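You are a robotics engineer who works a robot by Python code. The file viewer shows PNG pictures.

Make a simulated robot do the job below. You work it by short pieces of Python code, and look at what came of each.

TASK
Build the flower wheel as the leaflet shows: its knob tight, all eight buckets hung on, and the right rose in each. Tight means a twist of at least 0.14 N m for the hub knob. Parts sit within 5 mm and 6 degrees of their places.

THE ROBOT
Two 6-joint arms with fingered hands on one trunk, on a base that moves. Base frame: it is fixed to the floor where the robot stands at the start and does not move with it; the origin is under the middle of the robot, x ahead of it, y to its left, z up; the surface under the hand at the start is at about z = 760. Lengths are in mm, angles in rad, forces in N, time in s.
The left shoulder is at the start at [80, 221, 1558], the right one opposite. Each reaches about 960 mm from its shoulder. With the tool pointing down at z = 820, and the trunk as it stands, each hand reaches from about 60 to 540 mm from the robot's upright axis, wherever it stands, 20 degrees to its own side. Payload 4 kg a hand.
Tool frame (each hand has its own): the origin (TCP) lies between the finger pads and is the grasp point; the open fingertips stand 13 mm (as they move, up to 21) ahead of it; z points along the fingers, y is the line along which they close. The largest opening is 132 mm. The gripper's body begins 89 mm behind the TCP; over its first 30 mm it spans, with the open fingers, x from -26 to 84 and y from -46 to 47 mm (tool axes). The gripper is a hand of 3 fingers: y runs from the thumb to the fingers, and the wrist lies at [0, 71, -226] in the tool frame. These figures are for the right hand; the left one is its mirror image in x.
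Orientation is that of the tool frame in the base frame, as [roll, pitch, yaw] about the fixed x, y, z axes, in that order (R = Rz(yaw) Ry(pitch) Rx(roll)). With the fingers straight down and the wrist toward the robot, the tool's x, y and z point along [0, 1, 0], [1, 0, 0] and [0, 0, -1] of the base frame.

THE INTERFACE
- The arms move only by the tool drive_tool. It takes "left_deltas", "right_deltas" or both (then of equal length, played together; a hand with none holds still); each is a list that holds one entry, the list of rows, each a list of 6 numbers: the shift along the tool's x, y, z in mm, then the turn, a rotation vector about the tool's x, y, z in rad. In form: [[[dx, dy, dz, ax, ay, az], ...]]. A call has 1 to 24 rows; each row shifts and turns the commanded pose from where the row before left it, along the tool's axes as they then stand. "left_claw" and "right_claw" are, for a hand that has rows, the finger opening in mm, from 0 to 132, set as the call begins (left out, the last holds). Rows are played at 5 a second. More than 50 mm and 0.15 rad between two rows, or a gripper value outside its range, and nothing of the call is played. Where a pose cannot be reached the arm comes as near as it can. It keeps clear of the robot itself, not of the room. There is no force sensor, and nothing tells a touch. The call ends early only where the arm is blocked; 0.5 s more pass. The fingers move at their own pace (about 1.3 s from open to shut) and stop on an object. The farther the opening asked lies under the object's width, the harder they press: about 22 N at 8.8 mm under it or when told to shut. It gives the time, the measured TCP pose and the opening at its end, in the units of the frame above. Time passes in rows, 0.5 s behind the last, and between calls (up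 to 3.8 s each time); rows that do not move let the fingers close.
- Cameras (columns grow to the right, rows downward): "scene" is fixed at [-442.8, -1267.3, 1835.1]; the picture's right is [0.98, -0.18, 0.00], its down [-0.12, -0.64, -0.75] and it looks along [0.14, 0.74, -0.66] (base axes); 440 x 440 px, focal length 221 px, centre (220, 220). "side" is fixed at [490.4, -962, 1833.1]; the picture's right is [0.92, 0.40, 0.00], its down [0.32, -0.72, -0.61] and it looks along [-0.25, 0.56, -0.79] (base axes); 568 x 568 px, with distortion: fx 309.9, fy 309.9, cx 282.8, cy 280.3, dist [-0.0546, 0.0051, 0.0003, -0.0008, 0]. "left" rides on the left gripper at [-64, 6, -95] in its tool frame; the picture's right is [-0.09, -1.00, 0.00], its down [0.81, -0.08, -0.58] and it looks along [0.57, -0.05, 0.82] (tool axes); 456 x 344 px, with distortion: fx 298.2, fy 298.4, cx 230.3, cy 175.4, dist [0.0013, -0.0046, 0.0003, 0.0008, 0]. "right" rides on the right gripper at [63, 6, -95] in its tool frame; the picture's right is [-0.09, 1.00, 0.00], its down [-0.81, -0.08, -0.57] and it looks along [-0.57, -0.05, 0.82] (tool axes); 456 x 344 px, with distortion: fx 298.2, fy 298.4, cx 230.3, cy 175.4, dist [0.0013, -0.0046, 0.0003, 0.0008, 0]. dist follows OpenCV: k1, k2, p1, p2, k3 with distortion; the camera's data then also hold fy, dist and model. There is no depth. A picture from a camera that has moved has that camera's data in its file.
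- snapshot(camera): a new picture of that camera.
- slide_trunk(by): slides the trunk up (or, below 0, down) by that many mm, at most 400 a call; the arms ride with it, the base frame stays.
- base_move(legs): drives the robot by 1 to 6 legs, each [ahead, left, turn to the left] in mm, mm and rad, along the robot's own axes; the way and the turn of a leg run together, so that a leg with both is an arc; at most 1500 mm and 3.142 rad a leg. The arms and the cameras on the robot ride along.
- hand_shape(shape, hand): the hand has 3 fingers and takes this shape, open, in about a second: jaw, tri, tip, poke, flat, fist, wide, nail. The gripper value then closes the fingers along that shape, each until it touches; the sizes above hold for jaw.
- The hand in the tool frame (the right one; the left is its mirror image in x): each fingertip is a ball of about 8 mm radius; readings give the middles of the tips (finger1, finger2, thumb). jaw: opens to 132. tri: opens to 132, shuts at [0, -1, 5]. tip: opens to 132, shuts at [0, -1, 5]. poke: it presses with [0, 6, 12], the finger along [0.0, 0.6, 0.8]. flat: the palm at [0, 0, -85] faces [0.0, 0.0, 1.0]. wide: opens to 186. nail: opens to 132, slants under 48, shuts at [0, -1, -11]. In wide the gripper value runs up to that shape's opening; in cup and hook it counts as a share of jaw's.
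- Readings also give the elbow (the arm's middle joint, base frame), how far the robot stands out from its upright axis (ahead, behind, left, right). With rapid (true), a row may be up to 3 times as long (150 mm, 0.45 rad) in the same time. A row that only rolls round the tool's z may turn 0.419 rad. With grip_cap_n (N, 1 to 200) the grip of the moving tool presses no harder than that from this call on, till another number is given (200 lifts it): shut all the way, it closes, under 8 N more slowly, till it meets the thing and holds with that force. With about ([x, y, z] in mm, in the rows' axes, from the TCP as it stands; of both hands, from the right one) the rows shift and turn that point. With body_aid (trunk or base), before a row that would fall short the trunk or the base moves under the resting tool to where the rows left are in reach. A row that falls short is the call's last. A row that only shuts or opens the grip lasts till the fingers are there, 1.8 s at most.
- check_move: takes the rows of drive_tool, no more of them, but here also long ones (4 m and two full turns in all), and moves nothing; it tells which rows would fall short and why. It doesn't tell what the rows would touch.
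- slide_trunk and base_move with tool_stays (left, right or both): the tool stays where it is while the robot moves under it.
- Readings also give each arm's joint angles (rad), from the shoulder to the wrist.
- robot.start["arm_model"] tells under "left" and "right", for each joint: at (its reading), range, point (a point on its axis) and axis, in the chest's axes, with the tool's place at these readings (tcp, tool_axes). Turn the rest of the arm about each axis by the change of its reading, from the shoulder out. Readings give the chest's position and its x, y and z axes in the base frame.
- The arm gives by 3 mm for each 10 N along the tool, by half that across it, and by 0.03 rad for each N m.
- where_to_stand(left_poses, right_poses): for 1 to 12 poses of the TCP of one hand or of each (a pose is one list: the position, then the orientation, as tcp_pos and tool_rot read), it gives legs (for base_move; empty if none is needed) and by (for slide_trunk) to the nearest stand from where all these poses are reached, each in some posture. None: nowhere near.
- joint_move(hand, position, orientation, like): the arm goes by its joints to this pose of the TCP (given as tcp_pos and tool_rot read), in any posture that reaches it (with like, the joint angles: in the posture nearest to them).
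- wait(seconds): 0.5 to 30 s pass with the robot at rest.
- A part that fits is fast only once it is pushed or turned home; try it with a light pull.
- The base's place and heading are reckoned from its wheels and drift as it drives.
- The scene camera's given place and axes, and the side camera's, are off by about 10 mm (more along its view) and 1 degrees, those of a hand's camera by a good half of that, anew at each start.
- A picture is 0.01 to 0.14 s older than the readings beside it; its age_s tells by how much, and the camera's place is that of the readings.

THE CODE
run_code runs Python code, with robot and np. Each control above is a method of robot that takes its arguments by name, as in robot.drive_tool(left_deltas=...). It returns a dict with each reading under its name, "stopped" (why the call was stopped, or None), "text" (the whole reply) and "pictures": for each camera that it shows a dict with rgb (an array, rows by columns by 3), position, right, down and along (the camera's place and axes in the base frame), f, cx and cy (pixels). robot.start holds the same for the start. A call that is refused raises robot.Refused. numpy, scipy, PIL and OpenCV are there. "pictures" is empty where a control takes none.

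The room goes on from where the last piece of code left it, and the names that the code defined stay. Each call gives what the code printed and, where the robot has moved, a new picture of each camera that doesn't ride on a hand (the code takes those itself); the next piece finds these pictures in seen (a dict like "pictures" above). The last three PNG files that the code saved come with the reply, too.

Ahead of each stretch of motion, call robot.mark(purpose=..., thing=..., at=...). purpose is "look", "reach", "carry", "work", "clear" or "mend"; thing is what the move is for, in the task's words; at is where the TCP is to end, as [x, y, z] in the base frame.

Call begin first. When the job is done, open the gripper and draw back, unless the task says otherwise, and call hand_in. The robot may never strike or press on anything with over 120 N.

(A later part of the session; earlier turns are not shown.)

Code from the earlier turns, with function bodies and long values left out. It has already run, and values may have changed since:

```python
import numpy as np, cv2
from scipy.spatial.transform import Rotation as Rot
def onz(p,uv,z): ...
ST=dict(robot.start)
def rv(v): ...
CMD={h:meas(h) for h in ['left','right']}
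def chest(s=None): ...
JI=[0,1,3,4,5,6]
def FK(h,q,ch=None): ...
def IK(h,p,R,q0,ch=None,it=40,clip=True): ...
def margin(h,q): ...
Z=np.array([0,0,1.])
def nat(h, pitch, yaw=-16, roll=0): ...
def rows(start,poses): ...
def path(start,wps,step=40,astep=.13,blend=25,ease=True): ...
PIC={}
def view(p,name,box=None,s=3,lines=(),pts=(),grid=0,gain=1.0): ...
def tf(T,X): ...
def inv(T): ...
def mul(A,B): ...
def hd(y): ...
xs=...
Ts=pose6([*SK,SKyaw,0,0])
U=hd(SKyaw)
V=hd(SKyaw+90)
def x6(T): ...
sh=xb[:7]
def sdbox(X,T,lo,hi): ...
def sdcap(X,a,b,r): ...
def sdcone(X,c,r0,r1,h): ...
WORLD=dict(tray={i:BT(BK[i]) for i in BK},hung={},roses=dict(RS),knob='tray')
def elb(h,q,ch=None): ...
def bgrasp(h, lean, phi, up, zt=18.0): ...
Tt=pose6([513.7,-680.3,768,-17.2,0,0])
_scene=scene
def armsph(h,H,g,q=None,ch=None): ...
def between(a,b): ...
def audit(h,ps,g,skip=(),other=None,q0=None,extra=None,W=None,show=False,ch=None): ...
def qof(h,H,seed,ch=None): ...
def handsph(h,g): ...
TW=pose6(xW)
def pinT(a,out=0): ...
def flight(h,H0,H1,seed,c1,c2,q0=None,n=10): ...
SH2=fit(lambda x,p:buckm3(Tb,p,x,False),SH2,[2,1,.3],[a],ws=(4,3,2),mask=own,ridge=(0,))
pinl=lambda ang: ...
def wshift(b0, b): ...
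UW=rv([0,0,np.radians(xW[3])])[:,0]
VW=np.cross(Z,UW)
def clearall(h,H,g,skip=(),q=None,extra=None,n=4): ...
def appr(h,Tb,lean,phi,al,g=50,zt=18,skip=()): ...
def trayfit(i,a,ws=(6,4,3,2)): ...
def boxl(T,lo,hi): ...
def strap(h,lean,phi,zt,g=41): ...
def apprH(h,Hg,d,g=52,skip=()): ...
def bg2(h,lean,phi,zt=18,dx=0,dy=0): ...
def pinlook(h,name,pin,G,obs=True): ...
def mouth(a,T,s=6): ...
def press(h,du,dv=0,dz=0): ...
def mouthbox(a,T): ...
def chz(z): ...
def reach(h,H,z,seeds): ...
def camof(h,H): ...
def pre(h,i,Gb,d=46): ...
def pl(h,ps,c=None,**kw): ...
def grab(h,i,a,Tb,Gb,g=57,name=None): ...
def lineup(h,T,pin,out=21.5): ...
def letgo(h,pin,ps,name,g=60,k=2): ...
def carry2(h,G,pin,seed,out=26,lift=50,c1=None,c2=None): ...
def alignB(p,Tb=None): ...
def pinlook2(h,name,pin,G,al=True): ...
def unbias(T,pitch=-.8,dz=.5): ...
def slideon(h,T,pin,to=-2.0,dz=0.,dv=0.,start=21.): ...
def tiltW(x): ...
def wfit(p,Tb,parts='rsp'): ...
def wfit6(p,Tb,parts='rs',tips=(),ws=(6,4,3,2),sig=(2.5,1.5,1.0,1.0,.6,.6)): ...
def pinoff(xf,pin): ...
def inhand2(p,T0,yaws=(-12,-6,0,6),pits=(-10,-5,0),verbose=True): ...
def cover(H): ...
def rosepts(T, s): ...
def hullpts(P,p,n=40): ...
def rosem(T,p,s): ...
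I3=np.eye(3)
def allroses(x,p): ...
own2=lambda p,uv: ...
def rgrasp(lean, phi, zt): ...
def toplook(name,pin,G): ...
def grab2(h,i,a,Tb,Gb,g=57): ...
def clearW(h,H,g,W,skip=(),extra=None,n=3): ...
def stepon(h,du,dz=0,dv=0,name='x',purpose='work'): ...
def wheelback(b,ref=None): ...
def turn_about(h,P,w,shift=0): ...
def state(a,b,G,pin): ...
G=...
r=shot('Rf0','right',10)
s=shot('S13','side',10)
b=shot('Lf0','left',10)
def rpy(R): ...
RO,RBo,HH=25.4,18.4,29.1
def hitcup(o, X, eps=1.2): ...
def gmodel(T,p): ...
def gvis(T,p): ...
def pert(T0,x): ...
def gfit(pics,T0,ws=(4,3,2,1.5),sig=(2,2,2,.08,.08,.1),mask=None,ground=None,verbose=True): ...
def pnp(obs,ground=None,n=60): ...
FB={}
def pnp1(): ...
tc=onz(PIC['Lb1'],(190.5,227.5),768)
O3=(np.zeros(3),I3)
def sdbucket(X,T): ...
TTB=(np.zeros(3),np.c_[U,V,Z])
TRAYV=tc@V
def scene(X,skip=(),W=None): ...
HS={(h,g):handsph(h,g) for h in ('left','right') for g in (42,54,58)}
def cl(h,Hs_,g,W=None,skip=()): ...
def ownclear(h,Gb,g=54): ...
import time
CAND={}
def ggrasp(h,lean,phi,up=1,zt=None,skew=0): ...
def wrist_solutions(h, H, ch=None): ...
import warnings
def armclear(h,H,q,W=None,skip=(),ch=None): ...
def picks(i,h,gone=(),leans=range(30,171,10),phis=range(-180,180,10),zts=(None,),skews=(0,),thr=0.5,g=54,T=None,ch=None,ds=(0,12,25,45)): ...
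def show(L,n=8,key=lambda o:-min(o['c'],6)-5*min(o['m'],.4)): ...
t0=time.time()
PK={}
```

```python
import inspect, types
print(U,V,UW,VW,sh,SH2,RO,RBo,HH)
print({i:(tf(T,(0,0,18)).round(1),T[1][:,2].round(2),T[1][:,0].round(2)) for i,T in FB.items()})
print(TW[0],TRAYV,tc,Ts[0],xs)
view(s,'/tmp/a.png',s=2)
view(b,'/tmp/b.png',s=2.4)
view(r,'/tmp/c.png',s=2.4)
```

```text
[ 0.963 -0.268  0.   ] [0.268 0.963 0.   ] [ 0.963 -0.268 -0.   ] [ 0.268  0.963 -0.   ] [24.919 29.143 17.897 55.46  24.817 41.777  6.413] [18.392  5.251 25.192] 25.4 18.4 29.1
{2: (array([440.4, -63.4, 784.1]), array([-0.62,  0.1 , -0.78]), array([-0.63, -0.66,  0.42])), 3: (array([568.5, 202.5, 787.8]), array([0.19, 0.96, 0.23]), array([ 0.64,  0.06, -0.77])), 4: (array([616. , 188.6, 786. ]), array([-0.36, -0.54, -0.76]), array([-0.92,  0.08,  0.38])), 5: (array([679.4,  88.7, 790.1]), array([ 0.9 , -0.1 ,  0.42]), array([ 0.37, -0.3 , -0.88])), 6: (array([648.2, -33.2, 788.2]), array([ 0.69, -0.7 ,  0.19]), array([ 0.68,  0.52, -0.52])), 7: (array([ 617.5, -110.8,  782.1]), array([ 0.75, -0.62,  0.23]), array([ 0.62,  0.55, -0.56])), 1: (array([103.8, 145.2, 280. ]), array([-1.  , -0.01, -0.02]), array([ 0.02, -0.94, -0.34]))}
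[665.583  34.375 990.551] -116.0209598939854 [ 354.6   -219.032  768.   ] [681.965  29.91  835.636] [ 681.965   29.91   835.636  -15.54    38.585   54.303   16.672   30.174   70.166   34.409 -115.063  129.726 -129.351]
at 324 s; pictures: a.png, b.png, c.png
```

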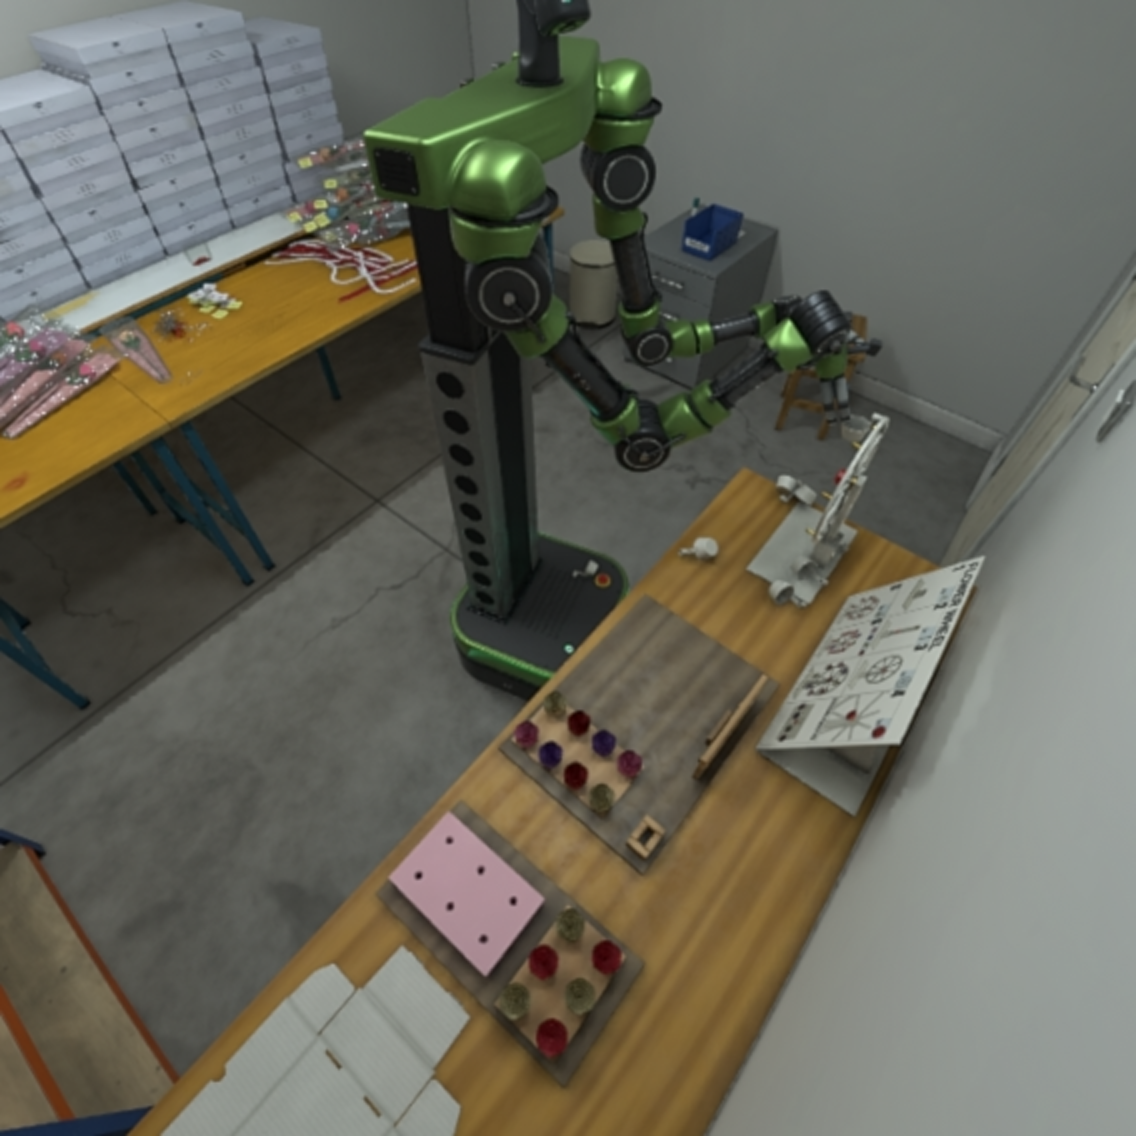

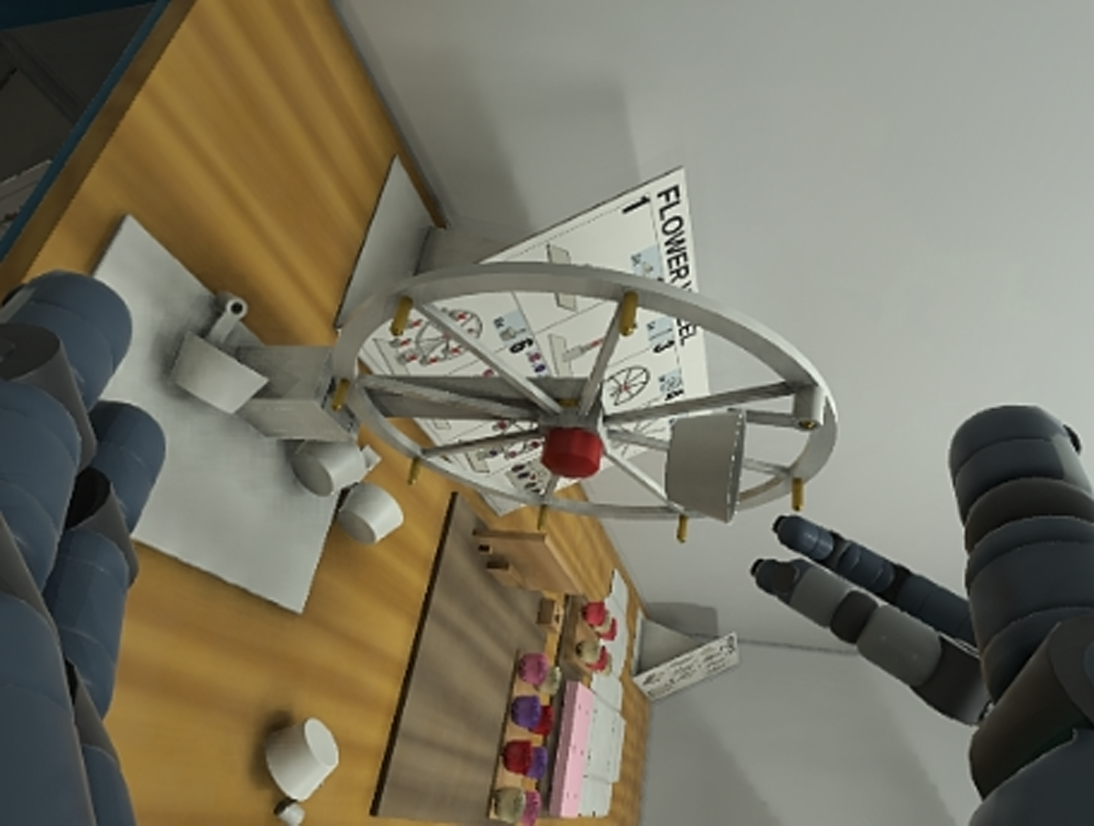

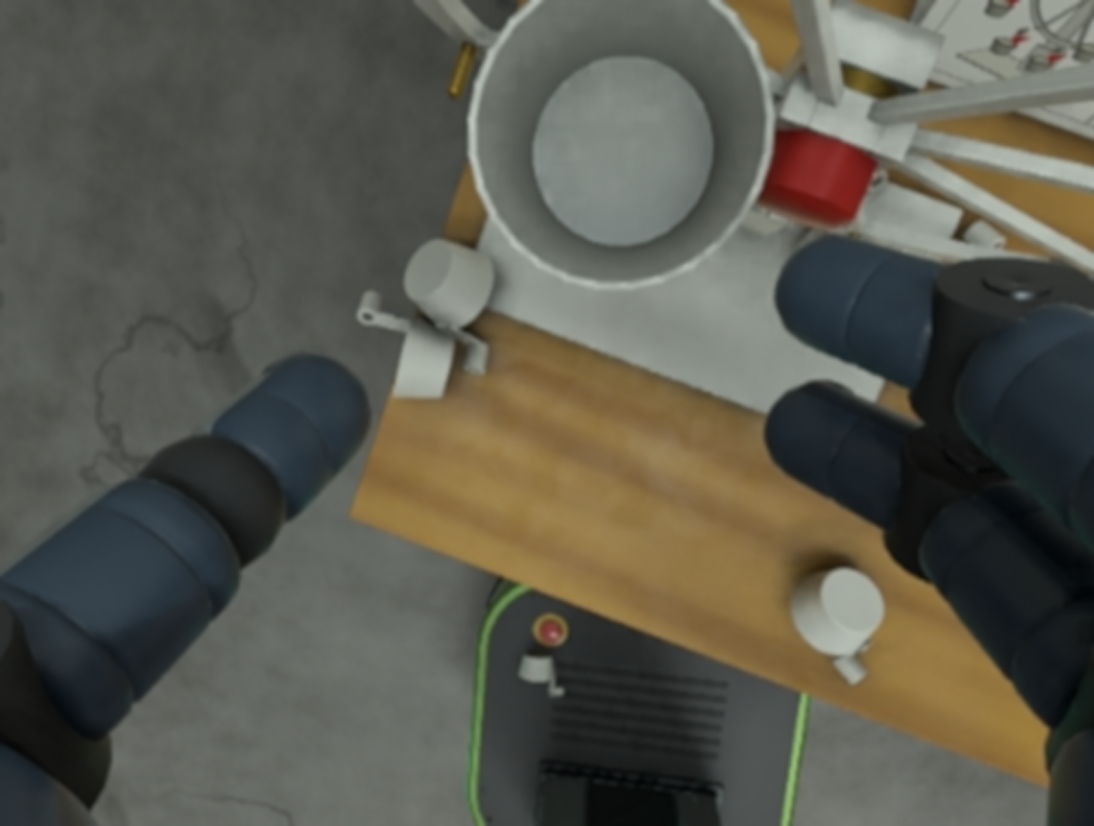

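```python
import time
def scene_fast(X,skip,W=None):
    return scene(X,skip,W)
def cands(i,h,gone=(),leans=range(30,181,10),phis=range(-180,180,10),zts=(None,),skews=(0,),thr=0.5,g=54,T=None,ds=(0,15,35),ups=(1,-1),down=-.05):
    T=FB[i] if T is None else T; skip=['b%d'%k for k in (i,*gone)]; L=[]
    S=HS[(h,g)]
    for up in ups:
      for lean in leans:
        for phi in phis:
          for zt in zts:
            for sk in skews:
                Gb=ggrasp(h,lean,phi,up,zt,sk); H=mul(T,Gb)
                if H[1][2,2]>down: continue
                X=tf(H,S[:,:3])
                if ((X[:,2]-S[:,3])<761).any() and i!=1 and (((X[:,2]-S[:,3])<759)&(X@V<360)&(X@U>375)).any(): continue
                L.append(dict(up=up,lean=lean,phi=phi,zt=zt,sk=sk,Gb=Gb,H=H))
    out=[]
    for j in range(0,len(L),200):
        B=L[j:j+200]
        X=np.vstack([tf((o['H'][0]-o['H'][1][:,2]*d,o['H'][1]),S[:,:3]) for o in B for d in ds]); rr=np.tile(S[:,3],len(B)*len(ds))
        sc=scene(X,skip); ks=list(sc); M=np.array([(sc[k]-rr).reshape(len(B),-1).min(1) for k in ks])
        for o,m,k in zip(B,M.min(0),M.argmin(0)):
            if m>=thr and ownclear(h,o['Gb'],g)>=1: o['c']=round(float(m),1); o['k']=ks[k]; out.append(o)
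    return out
def withik(L,h,i,gone=(),z=None,mm=.1):
    out=[]; ch=None if z is None else chz(z); skip=['b%d'%k for k in (i,*gone)]
    for o in L:
        for q in wrist_solutions(h,o['H'],ch):
            m=margin(h,q)
            if m>mm and elb(h,q,ch)>-10 and q[1]>-.37 and armclear(h,o['H'],q,skip=skip,ch=ch)[0]>10: out.append(dict(o,m=round(float(m),2),q=q))
    return out
def show(L,n=8,key=lambda o:-min(o['c'],6)-5*min(o.get('m',0),.4)):
    for o in sorted(L,key=key)[:n]:
        z=o['H'][1][:,2]
        print('   ',{k:v for k,v in o.items() if k not in ('q','Gb','H')},'hd %.0f pitch %.0f'%(np.degrees(np.arctan2(z[1],z[0])),np.degrees(-np.arcsin(z[2]))),o['q'][JI].round(2) if 'q' in o else '')
t0=time.time()
CA={}
for i,gone in ((6,(7,)),):
    for h in ('left','right'):
        CA[i,h]=cands(i,h,gone,phis=range(-90,-19,5),skews=(-20,-10,0,10,20),zts=(10,14),thr=0)
        CA[i,h]+=cands(i,h,gone,phis=range(90,161,5),skews=(-20,-10,0,10,20),zts=(10,14),thr=0)
        print(i,h,len(CA[i,h]),time.time()-t0); show(CA[i,h],10)
        K_=withik(CA[i,h],h,i,gone); print('ik',len(K_)); show(K_,12)
```

```text
6 left 23 7.7082133293151855
    {'up': -1, 'lean': 30, 'phi': -70, 'zt': 14, 'sk': 10, 'c': 6.3, 'k': 'socket'} hd 131 pitch 42 
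    {'up': 1, 'lean': 40, 'phi': -45, 'zt': 14, 'sk': 20, 'c': 4.3, 'k': 'plate'} hd 101 pitch 44 
    {'up': -1, 'lean': 30, 'phi': -75, 'zt': 10, 'sk': 10, 'c': 4.2, 'k': 'plate'} hd 135 pitch 42 
    {'up': -1, 'lean': 30, 'phi': -70, 'zt': 10, 'sk': 10, 'c': 3.7, 'k': 'wheel'} hd 131 pitch 42 
    {'up': 1, 'lean': 40, 'phi': -45, 'zt': 10, 'sk': 20, 'c': 3.5, 'k': 'plate'} hd 101 pitch 44 
    {'up': -1, 'lean': 40, 'phi': -70, 'zt': 14, 'sk': 10, 'c': 3.3, 'k': 'wheel'} hd 135 pitch 52 
    {'up': 1, 'lean': 40, 'phi': -45, 'zt': 14, 'sk': 10, 'c': 2.9, 'k': 'socket'} hd 111 pitch 47 
    {'up': 1, 'lean': 40, 'phi': -40, 'zt': 14, 'sk': 10, 'c': 2.2, 'k': 'plate'} hd 107 pitch 45 
    {'up': 1, 'lean': 40, 'phi': -50, 'zt': 14, 'sk': 10, 'c': 2.0, 'k': 'socket'} hd 115 pitch 49 
    {'up': -1, 'lean': 40, 'phi': -75, 'zt': 10, 'sk': 10, 'c': 1.8, 'k': 'socket'} hd 140 pitch 52 
ik 0
6 right 35 15.218360424041748
    {'up': 1, 'lean': 30, 'phi': -70, 'zt': 14, 'sk': 10, 'c': 6.3, 'k': 'socket'} hd 131 pitch 42 
    {'up': 1, 'lean': 30, 'phi': -65, 'zt': 10, 'sk': 20, 'c': 6.2, 'k': 'plate'} hd 116 pitch 43 
    {'up': 1, 'lean': 30, 'phi': -65, 'zt': 14, 'sk': 10, 'c': 6.0, 'k': 'socket'} hd 128 pitch 42 
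    {'up': 1, 'lean': 30, 'phi': -65, 'zt': 14, 'sk': 20, 'c': 6.9, 'k': 'plate'} hd 116 pitch 43 
    {'up': 1, 'lean': 40, 'phi': -65, 'zt': 10, 'sk': 20, 'c': 6.8, 'k': 'wheel'} hd 117 pitch 53 
    {'up': 1, 'lean': 40, 'phi': -65, 'zt': 14, 'sk': 20, 'c': 8.5, 'k': 'plate'} hd 117 pitch 53 
    {'up': 1, 'lean': 40, 'phi': -60, 'zt': 14, 'sk': 20, 'c': 5.5, 'k': 'plate'} hd 112 pitch 51 
    {'up': 1, 'lean': 30, 'phi': -60, 'zt': 14, 'sk': 10, 'c': 5.1, 'k': 'plate'} hd 124 pitch 41 
    {'up': 1, 'lean': 30, 'phi': -75, 'zt': 10, 'sk': 10, 'c': 4.2, 'k': 'plate'} hd 135 pitch 42 
    {'up': 1, 'lean': 40, 'phi': -60, 'zt': 14, 'sk': 10, 'c': 4.2, 'k': 'socket'} hd 124 pitch 51 
ik 14
    {'up': 1, 'lean': 40, 'phi': -65, 'zt': 10, 'sk': 20, 'c': 6.8, 'k': 'wheel', 'm': 0.57} hd 117 pitch 53 [-0.07  0.63  0.61 -2.2   0.92 -0.55]
    {'up': 1, 'lean': 40, 'phi': -65, 'zt': 10, 'sk': 20, 'c': 6.8, 'k': 'wheel', 'm': 0.42} hd 117 pitch 53 [-0.07  0.64  0.6   0.94 -0.92  2.59]
    {'up': 1, 'lean': 40, 'phi': -65, 'zt': 14, 'sk': 20, 'c': 8.5, 'k': 'plate', 'm': 0.55} hd 117 pitch 53 [-0.06  0.65  0.58 -2.2   0.92 -0.57]
    {'up': 1, 'lean': 40, 'phi': -65, 'zt': 14, 'sk': 20, 'c': 8.5, 'k': 'plate', 'm': 0.43} hd 117 pitch 53 [-0.06  0.65  0.58  0.95 -0.92  2.57]
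    {'up': 1, 'lean': 40, 'phi': -60, 'zt': 14, 'sk': 20, 'c': 5.5, 'k': 'plate', 'm': 0.57} hd 112 pitch 51 [-0.05  0.62  0.6  -2.09  0.92 -0.68]
    {'up': 1, 'lean': 40, 'phi': -60, 'zt': 14, 'sk': 20, 'c': 5.5, 'k': 'plate', 'm': 0.54} hd 112 pitch 51 [-0.05  0.62  0.6   1.06 -0.92  2.46]
    {'up': 1, 'lean': 40, 'phi': -60, 'zt': 10, 'sk': 20, 'c': 3.5, 'k': 'wheel', 'm': 0.59} hd 112 pitch 51 [-0.05  0.61  0.62 -2.09  0.92 -0.67]
    {'up': 1, 'lean': 40, 'phi': -60, 'zt': 10, 'sk': 20, 'c': 3.5, 'k': 'wheel', 'm': 0.53} hd 112 pitch 51 [-0.05  0.61  0.62  1.05 -0.92  2.47]
    {'up': 1, 'lean': 40, 'phi': -55, 'zt': 14, 'sk': 20, 'c': 2.5, 'k': 'plate', 'm': 0.56} hd 108 pitch 49 [-0.03  0.6   0.6  -1.97  0.93 -0.81]
    {'up': 1, 'lean': 40, 'phi': -55, 'zt': 14, 'sk': 20, 'c': 2.5, 'k': 'plate', 'm': 0.56} hd 108 pitch 49 [-0.03  0.61  0.59  1.17 -0.93  2.33]
    {'up': 1, 'lean': 40, 'phi': -55, 'zt': 10, 'sk': 20, 'c': 1.7, 'k': 'plate', 'm': 0.58} hd 108 pitch 49 [-0.03  0.59  0.62 -1.97  0.93 -0.79]
    {'up': 1, 'lean': 40, 'phi': -55, 'zt': 10, 'sk': 20, 'c': 1.7, 'k': 'plate', 'm': 0.58} hd 108 pitch 49 [-0.03  0.59  0.62  1.17 -0.93  2.35]
at 324 s; pictures: none, as the robot has not moved
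```

```python
t0=time.time()
for i,gone in ((4,()),(2,())):
    for h in ('left','right'):
        CA[i,h]=cands(i,h,gone,leans=range(90,181,10),phis=range(-180,180,10),zts=(10,14),thr=2)
        K_=withik(CA[i,h],h,i,gone); PK[i,h]=K_; print(i,h,len(CA[i,h]),'ik',len(K_),time.time()-t0); 
        print(sorted({(o['up'],o['phi']) for o in CA[i,h]})); print('ik',sorted({(o['up'],o['phi']) for o in K_}))
        show(K_,12)
```

```text
4 left 215 ik 59 4.554290533065796
[(-1, -180), (-1, -170), (-1, -160), (-1, -150), (-1, -140), (-1, -130), (-1, -120), (-1, -110), (-1, -10), (-1, 0), (-1, 10), (-1, 20), (-1, 30), (-1, 40), (-1, 50), (-1, 60), (1, -180), (1, -170), (1, -160), (1, -150), (1, -140), (1, -130), (1, -20), (1, -10), (1, 0), (1, 10), (1, 20), (1, 30), (1, 40), (1, 50), (1, 60), (1, 70), (1, 170)]
ik [(-1, 30), (-1, 40), (-1, 50), (1, -180), (1, -170), (1, -160), (1, -150), (1, -140), (1, -130), (1, 170)]
    {'up': 1, 'lean': 130, 'phi': -150, 'zt': 10, 'sk': 0, 'c': 7.5, 'k': 'b3', 'm': 1.07} hd -59 pitch 33 [ 0.21  0.14  1.34  0.28 -0.93 -1.82]
    {'up': 1, 'lean': 140, 'phi': -160, 'zt': 10, 'sk': 0, 'c': 6.2, 'k': 'b3', 'm': 0.82} hd -64 pitch 44 [ 0.14  0.22  1.33  0.06 -1.19 -1.66]
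    {'up': 1, 'lean': 140, 'phi': -150, 'zt': 10, 'sk': 0, 'c': 8.5, 'k': 'table', 'm': 0.92} hd -69 pitch 39 [ 0.2   0.22  1.28  0.22 -1.09 -1.89]
    {'up': 1, 'lean': 140, 'phi': -140, 'zt': 10, 'sk': 0, 'c': 6.7, 'k': 'b3', 'm': 0.86} hd -74 pitch 34 [ 0.24  0.25  1.19  0.41 -1.02 -2.14]
    {'up': 1, 'lean': 150, 'phi': -160, 'zt': 10, 'sk': 0, 'c': 9.9, 'k': 'table', 'm': 0.7} hd -77 pitch 48 [ 0.13  0.33  1.21  0.03 -1.31 -1.76]
    {'up': 1, 'lean': 150, 'phi': -160, 'zt': 14, 'sk': 0, 'c': 6.3, 'k': 'table', 'm': 0.7} hd -77 pitch 48 [ 0.13  0.32  1.21  0.03 -1.3  -1.75]
    {'up': 1, 'lean': 150, 'phi': -150, 'zt': 10, 'sk': 0, 'c': 8.5, 'k': 'table', 'm': 0.79} hd -80 pitch 44 [ 0.17  0.33  1.18  0.16 -1.22 -1.95]
    {'up': 1, 'lean': 150, 'phi': -140, 'zt': 10, 'sk': 0, 'c': 6.9, 'k': 'table', 'm': 0.83} hd -84 pitch 40 [ 0.21  0.34  1.13  0.31 -1.14 -2.17]
    {'up': 1, 'lean': 160, 'phi': -170, 'zt': 10, 'sk': 0, 'c': 7.5, 'k': 'b3', 'm': 0.52} hd -92 pitch 54 [ 0.09  0.48  1.02 -0.08 -1.49 -1.68]
    {'up': 1, 'lean': 160, 'phi': -160, 'zt': 10, 'sk': 0, 'c': 9.9, 'k': 'table', 'm': 0.61} hd -92 pitch 51 [ 0.11  0.45  1.05  0.   -1.4  -1.85]
    {'up': 1, 'lean': 160, 'phi': -160, 'zt': 14, 'sk': 0, 'c': 6.3, 'k': 'table', 'm': 0.62} hd -92 pitch 51 [ 0.11  0.45  1.04  0.   -1.39 -1.84]
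    {'up': 1, 'lean': 160, 'phi': -150, 'zt': 10, 'sk': 0, 'c': 8.5, 'k': 'table', 'm': 0.7} hd -93 pitch 48 [ 0.14  0.44  1.05  0.1  -1.31 -2.02]
4 right 196 ik 0 8.767459154129028
[(-1, -180), (-1, -170), (-1, -160), (-1, -150), (-1, -140), (-1, -130), (-1, -20), (-1, -10), (-1, 0), (-1, 10), (-1, 20), (-1, 30), (-1, 40), (-1, 50), (-1, 60), (-1, 70), (-1, 170), (1, -180), (1, -170), (1, -160), (1, -150), (1, -140), (1, -130), (1, -120), (1, -110), (1, -10), (1, 0), (1, 10), (1, 20), (1, 30), (1, 40), (1, 50), (1, 60)]
ik []
2 left 331 ik 342 15.710242986679077
[(-1, -180), (-1, -170), (-1, -160), (-1, -150), (-1, -140), (-1, -130), (-1, -120), (-1, -110), (-1, -100), (-1, -90), (-1, -80), (-1, 30), (-1, 40), (-1, 50), (-1, 60), (-1, 70), (-1, 80), (-1, 90), (-1, 100), (-1, 170), (1, -180), (1, -170), (1, -160), (1, -150), (1, -140), (1, -130), (1, -120), (1, -110), (1, -100), (1, -90), (1, -80), (1, -10), (1, 10), (1, 170)]
ik [(-1, -180), (-1, -170), (-1, -160), (-1, -150), (-1, -140), (-1, -130), (-1, -120), (-1, -110), (-1, -100), (-1, -90), (-1, 90), (-1, 100), (-1, 170), (1, -140), (1, -130), (1, -120), (1, -110), (1, -100), (1, -90), (1, -80), (1, -10), (1, 10)]
    {'up': 1, 'lean': 110, 'phi': -120, 'zt': 10, 'sk': 0, 'c': 17.4, 'k': 'table', 'm': 0.45} hd -30 pitch 58 [-0.89 -0.01  1.6   2.39  1.55  2.37]
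    {'up': 1, 'lean': 110, 'phi': -120, 'zt': 10, 'sk': 0, 'c': 17.4, 'k': 'table', 'm': 0.45} hd -30 pitch 58 [-0.89 -0.01  1.6  -0.76 -1.55 -0.77]
    {'up': 1, 'lean': 110, 'phi': -120, 'zt': 14, 'sk': 0, 'c': 14.3, 'k': 'table', 'm': 0.46} hd -30 pitch 58 [-0.89 -0.01  1.6   2.38  1.55  2.38]
    {'up': 1, 'lean': 110, 'phi': -120, 'zt': 14, 'sk': 0, 'c': 14.3, 'k': 'table', 'm': 0.46} hd -30 pitch 58 [-0.89 -0.01  1.6  -0.76 -1.55 -0.76]
    {'up': 1, 'lean': 150, 'phi': -90, 'zt': 10, 'sk': 0, 'c': 6.9, 'k': 'table', 'm': 0.4} hd -137 pitch 65 [-0.6   0.26  1.37 -0.27 -1.61 -1.76]
    {'up': -1, 'lean': 90, 'phi': -170, 'zt': 10, 'sk': 0, 'c': 7.6, 'k': 'table', 'm': 0.57} hd 36 pitch 29 [-1.09  0.06  1.34  2.3   0.95 -0.3 ]
    {'up': -1, 'lean': 90, 'phi': -160, 'zt': 10, 'sk': 0, 'c': 10.9, 'k': 'table', 'm': 0.44} hd 26 pitch 34 [-1.04 -0.05  1.48  2.42  0.78 -0.43]
    {'up': -1, 'lean': 90, 'phi': -160, 'zt': 14, 'sk': 0, 'c': 7.8, 'k': 'table', 'm': 0.45} hd 26 pitch 34 [-1.05 -0.05  1.47  2.41  0.77 -0.42]
    {'up': -1, 'lean': 90, 'phi': -150, 'zt': 10, 'sk': 0, 'c': 14.5, 'k': 'table', 'm': 0.51} hd 14 pitch 37 [-0.97 -0.14  1.58 -0.51 -0.59  2.49]
    {'up': -1, 'lean': 90, 'phi': -150, 'zt': 14, 'sk': 0, 'c': 11.4, 'k': 'table', 'm': 0.49} hd 14 pitch 37 [-0.98 -0.14  1.58 -0.52 -0.59  2.51]
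    {'up': -1, 'lean': 90, 'phi': -140, 'zt': 10, 'sk': 0, 'c': 15.8, 'k': 'table', 'm': 0.92} hd 2 pitch 39 [-0.87 -0.21  1.64 -0.08 -0.44  2.06]
    {'up': -1, 'lean': 90, 'phi': -140, 'zt': 14, 'sk': 0, 'c': 12.7, 'k': 'table', 'm': 0.93} hd 2 pitch 39 [-0.87 -0.21  1.64 -0.09 -0.43  2.08]
2 right 323 ik 365 22.17220950126648
[(-1, -180), (-1, -170), (-1, -160), (-1, -150), (-1, -140), (-1, -130), (-1, -120), (-1, -110), (-1, -100), (-1, -90), (-1, -80), (-1, -10), (-1, 10), (-1, 170), (1, -180), (1, -170), (1, -160), (1, -150), (1, -140), (1, -130), (1, -120), (1, -110), (1, -100), (1, -90), (1, -80), (1, 30), (1, 40), (1, 50), (1, 60), (1, 70), (1, 80), (1, 90), (1, 100), (1, 170)]
ik [(-1, -170), (-1, -160), (-1, -150), (-1, -140), (-1, -130), (-1, -120), (-1, -110), (-1, -100), (-1, -90), (-1, -80), (-1, -10), (-1, 10), (1, -180), (1, -170), (1, -160), (1, -150), (1, -140), (1, -130), (1, 30), (1, 40), (1, 50), (1, 60), (1, 70), (1, 80), (1, 90), (1, 100), (1, 170)]
    {'up': 1, 'lean': 90, 'phi': -150, 'zt': 10, 'sk': 0, 'c': 14.5, 'k': 'table', 'm': 0.66} hd 14 pitch 37 [-0.78 -0.31  1.73 -0.96 -1.35 -0.26]
    {'up': 1, 'lean': 90, 'phi': -150, 'zt': 14, 'sk': 0, 'c': 11.4, 'k': 'table', 'm': 0.66} hd 14 pitch 37 [-0.78 -0.31  1.73 -0.96 -1.35 -0.25]
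    {'up': 1, 'lean': 90, 'phi': -140, 'zt': 10, 'sk': 0, 'c': 15.8, 'k': 'table', 'm': 0.42} hd 2 pitch 39 [-0.86 -0.22  1.65 -0.99 -1.59 -0.22]
    {'up': 1, 'lean': 90, 'phi': -140, 'zt': 14, 'sk': 0, 'c': 12.7, 'k': 'table', 'm': 0.42} hd 2 pitch 39 [-0.86 -0.22  1.65 -0.99 -1.59 -0.21]
    {'up': 1, 'lean': 100, 'phi': -160, 'zt': 10, 'sk': 0, 'c': 10.9, 'k': 'table', 'm': 0.44} hd 31 pitch 43 [-0.57 -0.35  1.84  2.42  1.14  2.5 ]
    {'up': 1, 'lean': 100, 'phi': -160, 'zt': 10, 'sk': 0, 'c': 10.9, 'k': 'table', 'm': 0.73} hd 31 pitch 43 [-0.57 -0.35  1.84 -0.72 -1.14 -0.64]
    {'up': 1, 'lean': 100, 'phi': -160, 'zt': 14, 'sk': 0, 'c': 7.8, 'k': 'table', 'm': 0.44} hd 31 pitch 43 [-0.58 -0.35  1.83  2.42  1.14  2.51]
    {'up': 1, 'lean': 100, 'phi': -160, 'zt': 14, 'sk': 0, 'c': 7.8, 'k': 'table', 'm': 0.73} hd 31 pitch 43 [-0.58 -0.35  1.83 -0.72 -1.14 -0.63]
    {'up': 1, 'lean': 100, 'phi': -150, 'zt': 10, 'sk': 0, 'c': 14.5, 'k': 'table', 'm': 0.61} hd 18 pitch 46 [-0.69 -0.28  1.8  -0.81 -1.4  -0.52]
    {'up': 1, 'lean': 100, 'phi': -150, 'zt': 14, 'sk': 0, 'c': 11.4, 'k': 'table', 'm': 0.61} hd 18 pitch 46 [-0.7  -0.29  1.79 -0.82 -1.39 -0.51]
    {'up': 1, 'lean': 110, 'phi': -170, 'zt': 10, 'sk': 0, 'c': 7.6, 'k': 'table', 'm': 0.69} hd 50 pitch 47 [-0.37 -0.33  1.87 -0.4  -1.05 -1.12]
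    {'up': 1, 'lean': 110, 'phi': -160, 'zt': 10, 'sk': 0, 'c': 10.9, 'k': 'table', 'm': 0.7} hd 37 pitch 52 [-0.51 -0.29  1.86 -0.58 -1.26 -0.9 ]
at 324 s; pictures: none, as the robot has not moved
```

```python
def handover_opts(hA,GA,hB,GB,P,n=3000,seed=0,top=6):
    rg=np.random.default_rng(seed); out=[]
    sA=-1 if hA=='left' else 1
    for R in Rot.random(n,random_state=rg).as_matrix():
        T=(np.array(P,float)-R@[0,0,15],R); HA=mul(T,GA); HB=mul(T,GB)
        zA,zB=HA[1][:,2],HB[1][:,2]
        if zA[1]*sA<.5 or zB[1]*sA>-.5 or zA[2]>.35 or zB[2]>.1 or zA[0]<-.1 or zB[0]<-.1: continue
        for qa in wrist_solutions(hA,HA):
            for qb in wrist_solutions(hB,HB):
                m=min(margin(hA,qa),margin(hB,qb))
                if m>.2 and qa[1]>-.3 and qb[1]>-.3 and qa[5]<0 and qb[5]<0: out.append((m,T,qa,qb))
    return out
GA=ggrasp('left',150,-140,1,11); GB=bgrasp('right',35,-10,1,17.5)
print(between(armsph('left',GA,37),armsph('right',GB,41)),min(between(armsph('left',GA,37),armsph('right',(GB[0]-GB[1][:,2]*d,GB[1]),57)) for d in (0,5,10,20)))
O=handover_opts('left',GA,'right',GB,(470,0,960),n=1500); print(len(O))
for m,T,qa,qb in sorted(O,key=lambda o:-o[0])[:12]: print(round(m,2),T[1][:,2].round(2),T[1][:,0].round(2),qa[JI].round(2),qb[JI].round(2))
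```

```text
3.8089594517534984 6.368774033475102
0
at 324 s; pictures: none, as the robot has not moved
```

```python
def handover_opts(hA,GA,hB,GB,P,n=3000,seed=0,mm=.15):
    rg=np.random.default_rng(seed); out=[]; cnt=0
    sA=-1 if hA=='left' else 1
    for R in Rot.random(n,random_state=rg).as_matrix():
        T=(np.array(P,float)-R@[0,0,15],R); HA=mul(T,GA); HB=mul(T,GB)
        zA,zB=HA[1][:,2],HB[1][:,2]
        if zA[1]*sA<.3 or zB[1]*sA>-.3 or zA[2]>.6 or zB[2]>.6 : continue
        cnt+=1
        for qa in wrist_solutions(hA,HA):
            for qb in wrist_solutions(hB,HB):
                m=min(margin(hA,qa),margin(hB,qb))
                if m>mm and qa[1]>-.35 and qb[1]>-.35: out.append((m,T,qa,qb))
    print('tested',cnt); return out
O=handover_opts('left',GA,'right',GB,(470,0,960),n=1000); print(len(O))
for m,T,qa,qb in sorted(O,key=lambda o:-o[0])[:12]: print(round(m,2),T[1][:,2].round(2),T[1][:,0].round(2),qa[JI].round(2),qb[JI].round(2))
print(GA[1].round(2),GB[1].round(2)); print([ (j['range']) for j in robot.start['arm_model']['left']['joints']] if 'joints' in robot.start['arm_model']['left'] else robot.start['arm_model']['left'])
```

```text
tested 200
218
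0.74 [-0.12 -0.84 -0.53] [-0.3   0.54 -0.79] [ 0.05  0.06  1.42 -1.41  1.27 -0.38] [ 0.06 -0.03  1.6  -1.86  1.17  0.49]
0.68 [ 0.02 -0.79 -0.61] [-0.4   0.55 -0.73] [ 0.05 -0.07  1.64 -1.53  1.07 -0.31] [ 0.06  0.1   1.38 -1.74  1.33  0.38]
0.62 [ 0.17 -0.94 -0.3 ] [-0.29  0.25 -0.92] [ 0.02 -0.05  1.35 -0.96  1.15 -0.77] [ 0.02  0.11  1.61 -2.07  1.39  0.42]
0.62 [ 0.17 -0.94 -0.3 ] [-0.29  0.25 -0.92] [ 0.02 -0.05  1.35  2.18 -1.15  2.37] [ 0.02  0.11  1.61 -2.07  1.39  0.42]
0.6 [-0.15 -0.37 -0.92] [-0.16  0.93 -0.35] [-0.06  0.12  1.75 -2.09  1.41 -0.08] [-0.04  0.03  1.09 -0.99  1.16 -0.04]
0.6 [-0.29 -0.52 -0.81] [-0.24  0.85 -0.46] [-0.01  0.15  1.6  -1.92  1.41 -0.05] [ 0.01 -0.07  1.35 -1.33  1.03  0.3 ]
0.59 [-0.56 -0.62 -0.54] [-0.67  0.73 -0.14] [ 0.01  0.12  1.58 -2.09  1.42  0.59] [ 0.05 -0.02  1.37 -1.72  1.32  1.08]
0.59 [-0.56 -0.62 -0.54] [-0.67  0.73 -0.14] [ 0.01  0.12  1.58 -2.09  1.42  0.59] [ 0.05 -0.02  1.37  1.42 -1.32 -2.06]
0.58 [ 0.16 -0.8  -0.58] [ 0.2   0.6  -0.77] [ 0.05  0.07  1.47  1.8  -1.42  2.25] [ 0.06 -0.07  1.53 -1.41  1.06 -0.26]
0.58 [ 0.16 -0.8  -0.58] [ 0.2   0.6  -0.77] [ 0.05  0.07  1.47 -1.34  1.42 -0.89] [ 0.06 -0.07  1.53 -1.41  1.06 -0.26]
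0.58 [ 0.39 -0.54 -0.75] [ 0.1   0.83 -0.55] [-0.   -0.1   1.85 -1.67  1.16 -0.8 ] [ 0.02  0.18  1.02 -1.08  1.42 -0.51]
0.58 [ 0.39 -0.54 -0.75] [ 0.1   0.83 -0.55] [-0.   -0.1   1.85  1.47 -1.16  2.34] [ 0.02  0.18  1.02 -1.08  1.42 -0.51]
[[-0.66  0.64 -0.38]
 [-0.56 -0.77 -0.32]
 [-0.5   0.    0.87]] [[ 0.81 -0.17  0.56]
 [-0.14 -0.98 -0.1 ]
 [ 0.57  0.   -0.82]]
{'at': [0.00017, 0.68399, 0.0, 0.6339, 0.00017, -2.01481, 0.0], 'range': [[-1.8675, 1.8675], [-1.15192, 2.16421], [0.0, 0.0], [0.03491, 2.56563], [-2.86234, 2.86234], [-2.00713, 2.00713], [-3.00197, 3.00197]], 'point': [[76.0, 222.4, 103.7], [76.2, 222.3, 0.1], [147.5, 222.2, -86.9], [343.3, 222.1, -265.9], [439.9, 222.0, -329.8], [665.2, 222.0, -387.4], [620.4, 221.9, -441.2]], 'axis': [[-0.0024, 0.0009, 1.0], [0.0001, -1.0, 0.0009], [0.0, 0.0, 0.0], [0.0001, -1.0, 0.0009], [-0.9688, 0.0001, 0.2479], [0.0002, -1.0, 0.0011], [0.64, 0.001, 0.7684]], 'slides': [False, False, False, False, False, False, False], 'tcp': [595.3, 221.7, -613.3], 'tool_axes': [[-0.0002, 1.0, -0.0011], [1.0, 0.0002, 0.0036], [0.0036, -0.0011, -1.0]]}
at 324 s; pictures: none, as the robot has not moved
```

```python
O2=[o for o in O if o[2][5]<0 and o[3][5]<0]; print(len(O2))
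for m,T,qa,qb in sorted(O2,key=lambda o:-o[0])[:8]: print(round(m,2),T[1][:,2].round(2),T[1][:,0].round(2),qa[JI].round(2),qb[JI].round(2))
m,T,qa,qb=sorted(O2,key=lambda o:-o[0])[0]
HA,HB=mul(T,GA),mul(T,GB)
HAp=(HA[0]-HA[1][:,2]*100,HA[1]); HBp=(HB[0]-HB[1][:,2]*100,HB[1])
def jl(h,Hp,q,n=10):
    q0=np.array(ST[h+'_joint angles']); q1=qof(h,Hp,q); return [FK(h,q0+(q1-q0)*s)[:2] for s in np.linspace(0,1,n+1)[1:]]
La=jl('left',HAp,qa)+[(HA[0]-HA[1][:,2]*d,HA[1]) for d in (50,0,0,0,0,0,0,0)]
Lb=jl('right',HBp,qb)+[(HB[0]-HB[1][:,2]*d,HB[1]) for d in (100,100,70,50,30,20,10,0)]
print(robot.check_move(left_deltas=[rows(CMD['left'],La)],right_deltas=[rows(CMD['right'],Lb)])['text'])
```

```text
44
0.51 [ 0.61 -0.68 -0.42] [ 0.52  0.74 -0.44] [ 0.04 -0.09  1.71  1.79 -1.41  1.65] [ 0.04  0.13  1.18  2.1  -1.5   2.16]
0.46 [-0.63 -0.58 -0.51] [-0.74  0.66  0.16] [-0.02  0.13  1.66  0.82 -1.55 -2.22] [ 0.02  0.04  1.19  1.55 -1.45 -1.94]
0.46 [ 0.58 -0.78 -0.24] [ 0.4   0.52 -0.75] [ 0.04 -0.07  1.45  2.17 -1.43  1.59] [ 0.05  0.09  1.49  1.66 -1.36  2.54]
0.45 [-0.56 -0.62 -0.54] [-0.67  0.73 -0.14] [ 0.01  0.12  1.58  1.05 -1.42 -2.55] [ 0.05 -0.02  1.37  1.42 -1.32 -2.06]
0.44 [-0.38 -0.78 -0.49] [-0.84  0.52 -0.17] [ 0.03 -0.04  1.72  1.06 -1.2  -2.43] [ 0.05  0.14  1.23  1.31 -1.56 -2.09]
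0.44 [ 0.75 -0.66  0.  ] [ 0.54  0.61 -0.57] [ 0.01 -0.11  1.43  2.26 -1.52  1.12] [ 0.03  0.16  1.43  1.72 -1.57  2.21]
0.43 [ 0.59 -0.78 -0.23] [ 0.63  0.62 -0.47] [ 0.05 -0.03  1.53  1.97 -1.58  1.44] [ 0.06  0.05  1.39  1.97 -1.42  2.11]
0.42 [ 0.53 -0.48 -0.69] [ 0.26  0.87 -0.41] [-0.02 -0.12  1.91  1.45 -1.18  2.11] [-0.    0.25  0.86  2.21 -1.58  2.34]
every row is in reach
left fingertips at the last pose, as now bent (base frame): [[469.0, 36.0, 896.0], [445.0, 32.0, 898.0], [476.0, -29.0, 1032.0]]
right fingertips at the last pose, as now bent (base frame): [[453.0, -5.0, 926.0], [437.0, -10.0, 943.0], [498.0, 4.0, 988.0]]
at 324 s; pictures: scene, side
```

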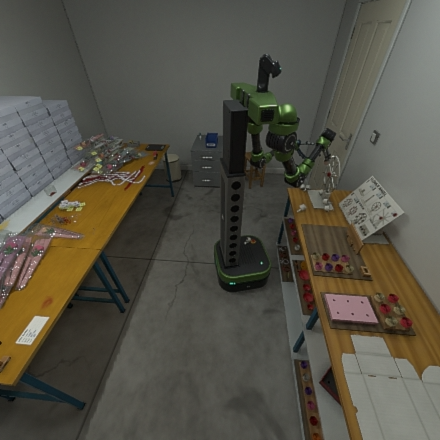

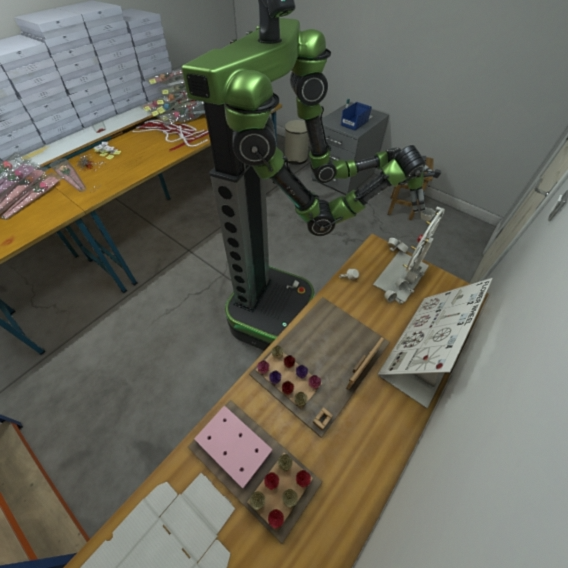

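```python
h='right'
L=cands(7,h,leans=(40,45,50,55,60),phis=range(-70,-34,5),zts=(15,16.5),ups=(1,),thr=1); K_=[o for o in withik(L,h,7) if o['q'][5]<0]; show(K_,14,key=lambda o:-o['c'])
for psi in (-50,-35,-20,0,20):
    for P in ((515,-170),(480,-200)):
        Tu=(np.array([*P,760.5]),rv([0,0,np.radians(psi+55)]))
        H1=mul(Tu,ggrasp(h,45,-55,1,16)); H2=mul(Tu,bgrasp(h,35,0,1,17.5))
        print(psi,P,[q[JI].round(2) for q in wrist_solutions(h,H1) if q[5]<0],[q[JI].round(2) for q in wrist_solutions(h,H2) if q[5]<0],clearall(h,H1,57,skip=('b7',),n=2))
for ph in (-20,-10,0,10):
    H=mul(pinT(67.5),bgrasp(h,35,ph,1,17.5)); print(ph,[q[JI].round(2) for q in wrist_solutions(h,H) if q[5]<0],clearall(h,H,60,n=3))
print(x6(mul(inv(pinT(112.5)),CMD['right'])))
print(x6(G), x6(inv(bgrasp(h,35,0,1))))
```

```text
{'up': 1, 'lean': 55, 'phi': -55, 'zt': 16.5, 'sk': 0, 'c': 8.3, 'k': 'plate', 'm': 0.77} hd 140 pitch 68 [-0.    0.56  0.81  0.8  -1.23  2.18]
    {'up': 1, 'lean': 55, 'phi': -55, 'zt': 15, 'sk': 0, 'c': 8.0, 'k': 'plate', 'm': 0.77} hd 140 pitch 68 [-0.    0.55  0.82  0.8  -1.23  2.18]
    {'up': 1, 'lean': 50, 'phi': -55, 'zt': 16.5, 'sk': 0, 'c': 7.8, 'k': 'table', 'm': 0.59} hd 140 pitch 63 [ 0.02  0.65  0.63  0.86 -1.24  2.14]
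    {'up': 1, 'lean': 50, 'phi': -55, 'zt': 15, 'sk': 0, 'c': 7.5, 'k': 'table', 'm': 0.6} hd 140 pitch 63 [ 0.02  0.64  0.64  0.86 -1.24  2.14]
    {'up': 1, 'lean': 60, 'phi': -50, 'zt': 16.5, 'sk': 0, 'c': 6.9, 'k': 'table', 'm': 0.8} hd 126 pitch 73 [ 0.    0.46  0.97  0.83 -1.21  2.12]
    {'up': 1, 'lean': 60, 'phi': -50, 'zt': 15, 'sk': 0, 'c': 6.6, 'k': 'table', 'm': 0.8} hd 126 pitch 73 [ 0.    0.46  0.98  0.83 -1.21  2.12]
    {'up': 1, 'lean': 55, 'phi': -50, 'zt': 16.5, 'sk': 0, 'c': 5.9, 'k': 'table', 'm': 0.77} hd 129 pitch 68 [ 0.02  0.53  0.84  0.88 -1.24  2.1 ]
    {'up': 1, 'lean': 55, 'phi': -50, 'zt': 15, 'sk': 0, 'c': 5.6, 'k': 'table', 'm': 0.77} hd 129 pitch 68 [ 0.02  0.52  0.85  0.88 -1.24  2.1 ]
    {'up': 1, 'lean': 50, 'phi': -60, 'zt': 16.5, 'sk': 0, 'c': 5.3, 'k': 'plate', 'm': 0.53} hd 149 pitch 63 [-0.    0.69  0.57  0.79 -1.22  2.21]
    {'up': 1, 'lean': 55, 'phi': -60, 'zt': 16.5, 'sk': 0, 'c': 5.3, 'k': 'plate', 'm': 0.73} hd 151 pitch 68 [-0.02  0.6   0.76  0.72 -1.23  2.26]
    {'up': 1, 'lean': 50, 'phi': -50, 'zt': 16.5, 'sk': 0, 'c': 5.0, 'k': 'table', 'm': 0.63} hd 132 pitch 63 [ 0.04  0.62  0.66  0.94 -1.26  2.06]
    {'up': 1, 'lean': 50, 'phi': -60, 'zt': 15, 'sk': 0, 'c': 4.9, 'k': 'plate', 'm': 0.54} hd 149 pitch 63 [-0.    0.68  0.58  0.79 -1.22  2.21]
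    {'up': 1, 'lean': 55, 'phi': -60, 'zt': 15, 'sk': 0, 'c': 4.9, 'k': 'plate', 'm': 0.73} hd 151 pitch 68 [-0.03  0.59  0.77  0.72 -1.23  2.26]
    {'up': 1, 'lean': 60, 'phi': -55, 'zt': 16.5, 'sk': 0, 'c': 4.9, 'k': 'wheel', 'm': 0.8} hd 140 pitch 73 [-0.02  0.49  0.94  0.74 -1.21  2.2 ]
-50 (515, -170) [array([-0.43, -0.17,  1.61, -0.68, -0.59,  2.98])] [array([ 0.1 , -0.17,  1.69,  0.87, -1.22,  0.96])] [('table', -0.5, [-12.0, 36.0, 4.0]), ('b2', 21.7, [-32.0, -8.0, -125.0])]
-50 (480, -200) [array([-0.39, -0.29,  1.71, -0.65, -0.55,  2.94])] [array([ 0.22, -0.25,  1.76,  0.89, -1.3 ,  0.88])] [('table', -0.5, [-12.0, 36.0, 4.0]), ('tray', 9.5, [-12.0, 36.0, 4.0])]
-35 (515, -170) [array([-0.31, -0.25,  1.68, -0.1 , -0.43,  2.27])] [array([ 0.18, -0.1 ,  1.61,  0.9 , -1.48,  0.74])] [('table', -0.5, [-12.0, 36.0, 4.0]), ('b2', 27.9, [-32.0, -8.0, -125.0])]
-35 (480, -200) [array([-0.24, -0.36,  1.76,  0.05, -0.4 ,  2.08])] [array([ 0.3 , -0.17,  1.68,  0.89, -1.57,  0.67])] [('table', -0.5, [-12.0, 36.0, 4.0]), ('tray', 3.0, [-12.0, 40.0, -3.0])]
-20 (515, -170) [array([-0.15, -0.29,  1.71,  0.64, -0.54,  1.37])] [array([ 0.22, -0.  ,  1.51,  0.87, -1.72,  0.55])] [('table', -0.5, [-12.0, 36.0, 4.0]), ('tray', 29.5, [-12.0, 46.0, -17.0])]
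-20 (480, -200) [array([-0.04, -0.38,  1.78,  0.78, -0.59,  1.19])] [array([ 0.33, -0.07,  1.59,  0.85, -1.8 ,  0.48])] [('tray', -1.6, [-12.0, 40.0, -3.0]), ('table', -0.5, [-12.0, 36.0, 4.0])]
0 (515, -170) [array([ 0.08, -0.26,  1.68,  0.98, -0.97,  0.8 ])] [array([ 0.23,  0.14,  1.34,  0.77, -1.96,  0.27])] [('table', -0.5, [-12.0, 36.0, 4.0]), ('tray', 23.4, [-12.0, 48.0, -26.0])]
0 (480, -200) [array([ 0.21, -0.34,  1.74,  1.01, -1.07,  0.7 ])] [] [('tray', -3.3, [-12.0, 40.0, -3.0]), ('table', -0.5, [-12.0, 36.0, 4.0])]
20 (515, -170) [array([ 0.23, -0.15,  1.58,  1.01, -1.4 ,  0.52])] [] [('table', -0.5, [-12.0, 36.0, 4.0]), ('tray', 21.5, [-12.0, 48.0, -26.0])]
20 (480, -200) [array([ 0.36, -0.21,  1.64,  1.  , -1.5 ,  0.45])] [] [('tray', -2.7, [-12.0, 40.0, -3.0]), ('table', -0.5, [-12.0, 36.0, 4.0])]
-20 [array([-0.55,  0.36,  1.94, -0.16, -1.42,  2.47])] [('h112.5', 14.9, [0.0, -49.0, -26.0]), ('wheel', 25.6, [0.0, -38.0, 4.0]), ('knob', 59.1, [0.0, -38.0, 4.0])]
-10 [array([-0.51,  0.33,  1.99,  0.02, -1.42,  2.3 ])] [('h112.5', 15.5, [0.0, -47.0, -17.0]), ('wheel', 30.6, [12.0, 38.0, 4.0]), ('knob', 60.7, [0.0, -38.0, 4.0])]
0 [array([-0.45,  0.31,  2.02,  0.2 , -1.45,  2.13])] [('h112.5', 18.6, [0.0, -47.0, -17.0]), ('wheel', 24.1, [12.0, 38.0, 4.0]), ('knob', 62.9, [0.0, -38.0, 4.0])]
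10 [array([-0.39,  0.3 ,  2.03,  0.37, -1.5 ,  1.97])] [('wheel', 17.9, [12.0, 38.0, 4.0]), ('h112.5', 23.8, [0.0, -47.0, -17.0]), ('knob', 65.8, [0.0, -38.0, 4.0])]
[ -40.795   -5.445   51.284   24.829 -173.554   -0.729]
[ -6.298   1.083  20.19   27.342 164.704  -3.553] [-10.324   1.4    19.245   0.    171.669   0.   ]
at 324 s; pictures: none, as the robot has not moved
```

```python
h='right'; Gb=ggrasp(h,55,-55,1,16); Hg=mul(FB[7],Gb); Hp=(Hg[0]-Hg[1][:,2]*48,Hg[1]); seed=np.array([0,.56,0,.81,.8,-1.23,2.18])
H0=CMD[h]; H1=(H0[0]-UW*22+Z*6,H0[1])
wps=[H1]+flight(h,H1,Hp,seed,-UW*90-VW*20,Z*110-UW*50-VW*40)
ps=path(H0,wps,step=38,astep=.142,blend=12)
Q=audit(h,ps,60,show=True)
```

```text
0 [ 575.  104. 1111.] [-0.5   0.49  1.9   0.56 -1.7   2.02] 31 h112.5 124 183
1 [ 545.   94. 1103.] [-0.5   0.39  2.03  0.59 -1.65  2.06] 51 h112.5 147 160
2 [ 535.   67. 1083.] [-0.45  0.3   2.08  0.61 -1.61  2.08] 69 h112.5 175 148
3 [ 535.   40. 1060.] [-0.39  0.24  2.09  0.63 -1.58  2.1 ] 71 h112.5 200 142
4 [ 539.   13. 1038.] [-0.33  0.2   2.08  0.65 -1.55  2.12] 61 wheel 224 140
5 [ 545.  -13. 1015.] [-0.27  0.18  2.04  0.67 -1.52  2.14] 47 wheel 248 140
6 [555. -38. 992.] [-0.2   0.18  1.98  0.68 -1.5   2.16] 31 wheel 274 143
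7 [563. -61. 966.] [-0.15  0.18  1.9   0.69 -1.47  2.17] 17 wheel 302 148
8 [575. -82. 940.] [-0.09  0.2   1.8   0.71 -1.45  2.19] 17 wheel 331 157
9 [ 588. -100.  913.] [-0.05  0.24  1.68  0.73 -1.42  2.21] 3 wheel 360 172
10 [ 603. -115.  885.] [-0.01  0.3   1.51  0.74 -1.39  2.22] -12 wheel 384 192
11 [ 617. -121.  856.] [ 0.01  0.4   1.29  0.76 -1.36  2.24] 7 wheel 403 221
12 [ 628. -122.  835.] [ 0.02  0.51  1.04  0.77 -1.34  2.26] 14 wheel 414 254
13 [ 632. -121.  830.] [ 0.02  0.57  0.93  0.78 -1.34  2.26] 19 wheel 417 269
right n 14 ikerr 0.000 margin 0.31 step 0.25 clear -12 wheel @10 hands 124 elbow 140 q [ 0.02  0.57  0.93  0.78 -1.34  2.26]
at 324 s; pictures: none, as the robot has not moved
```

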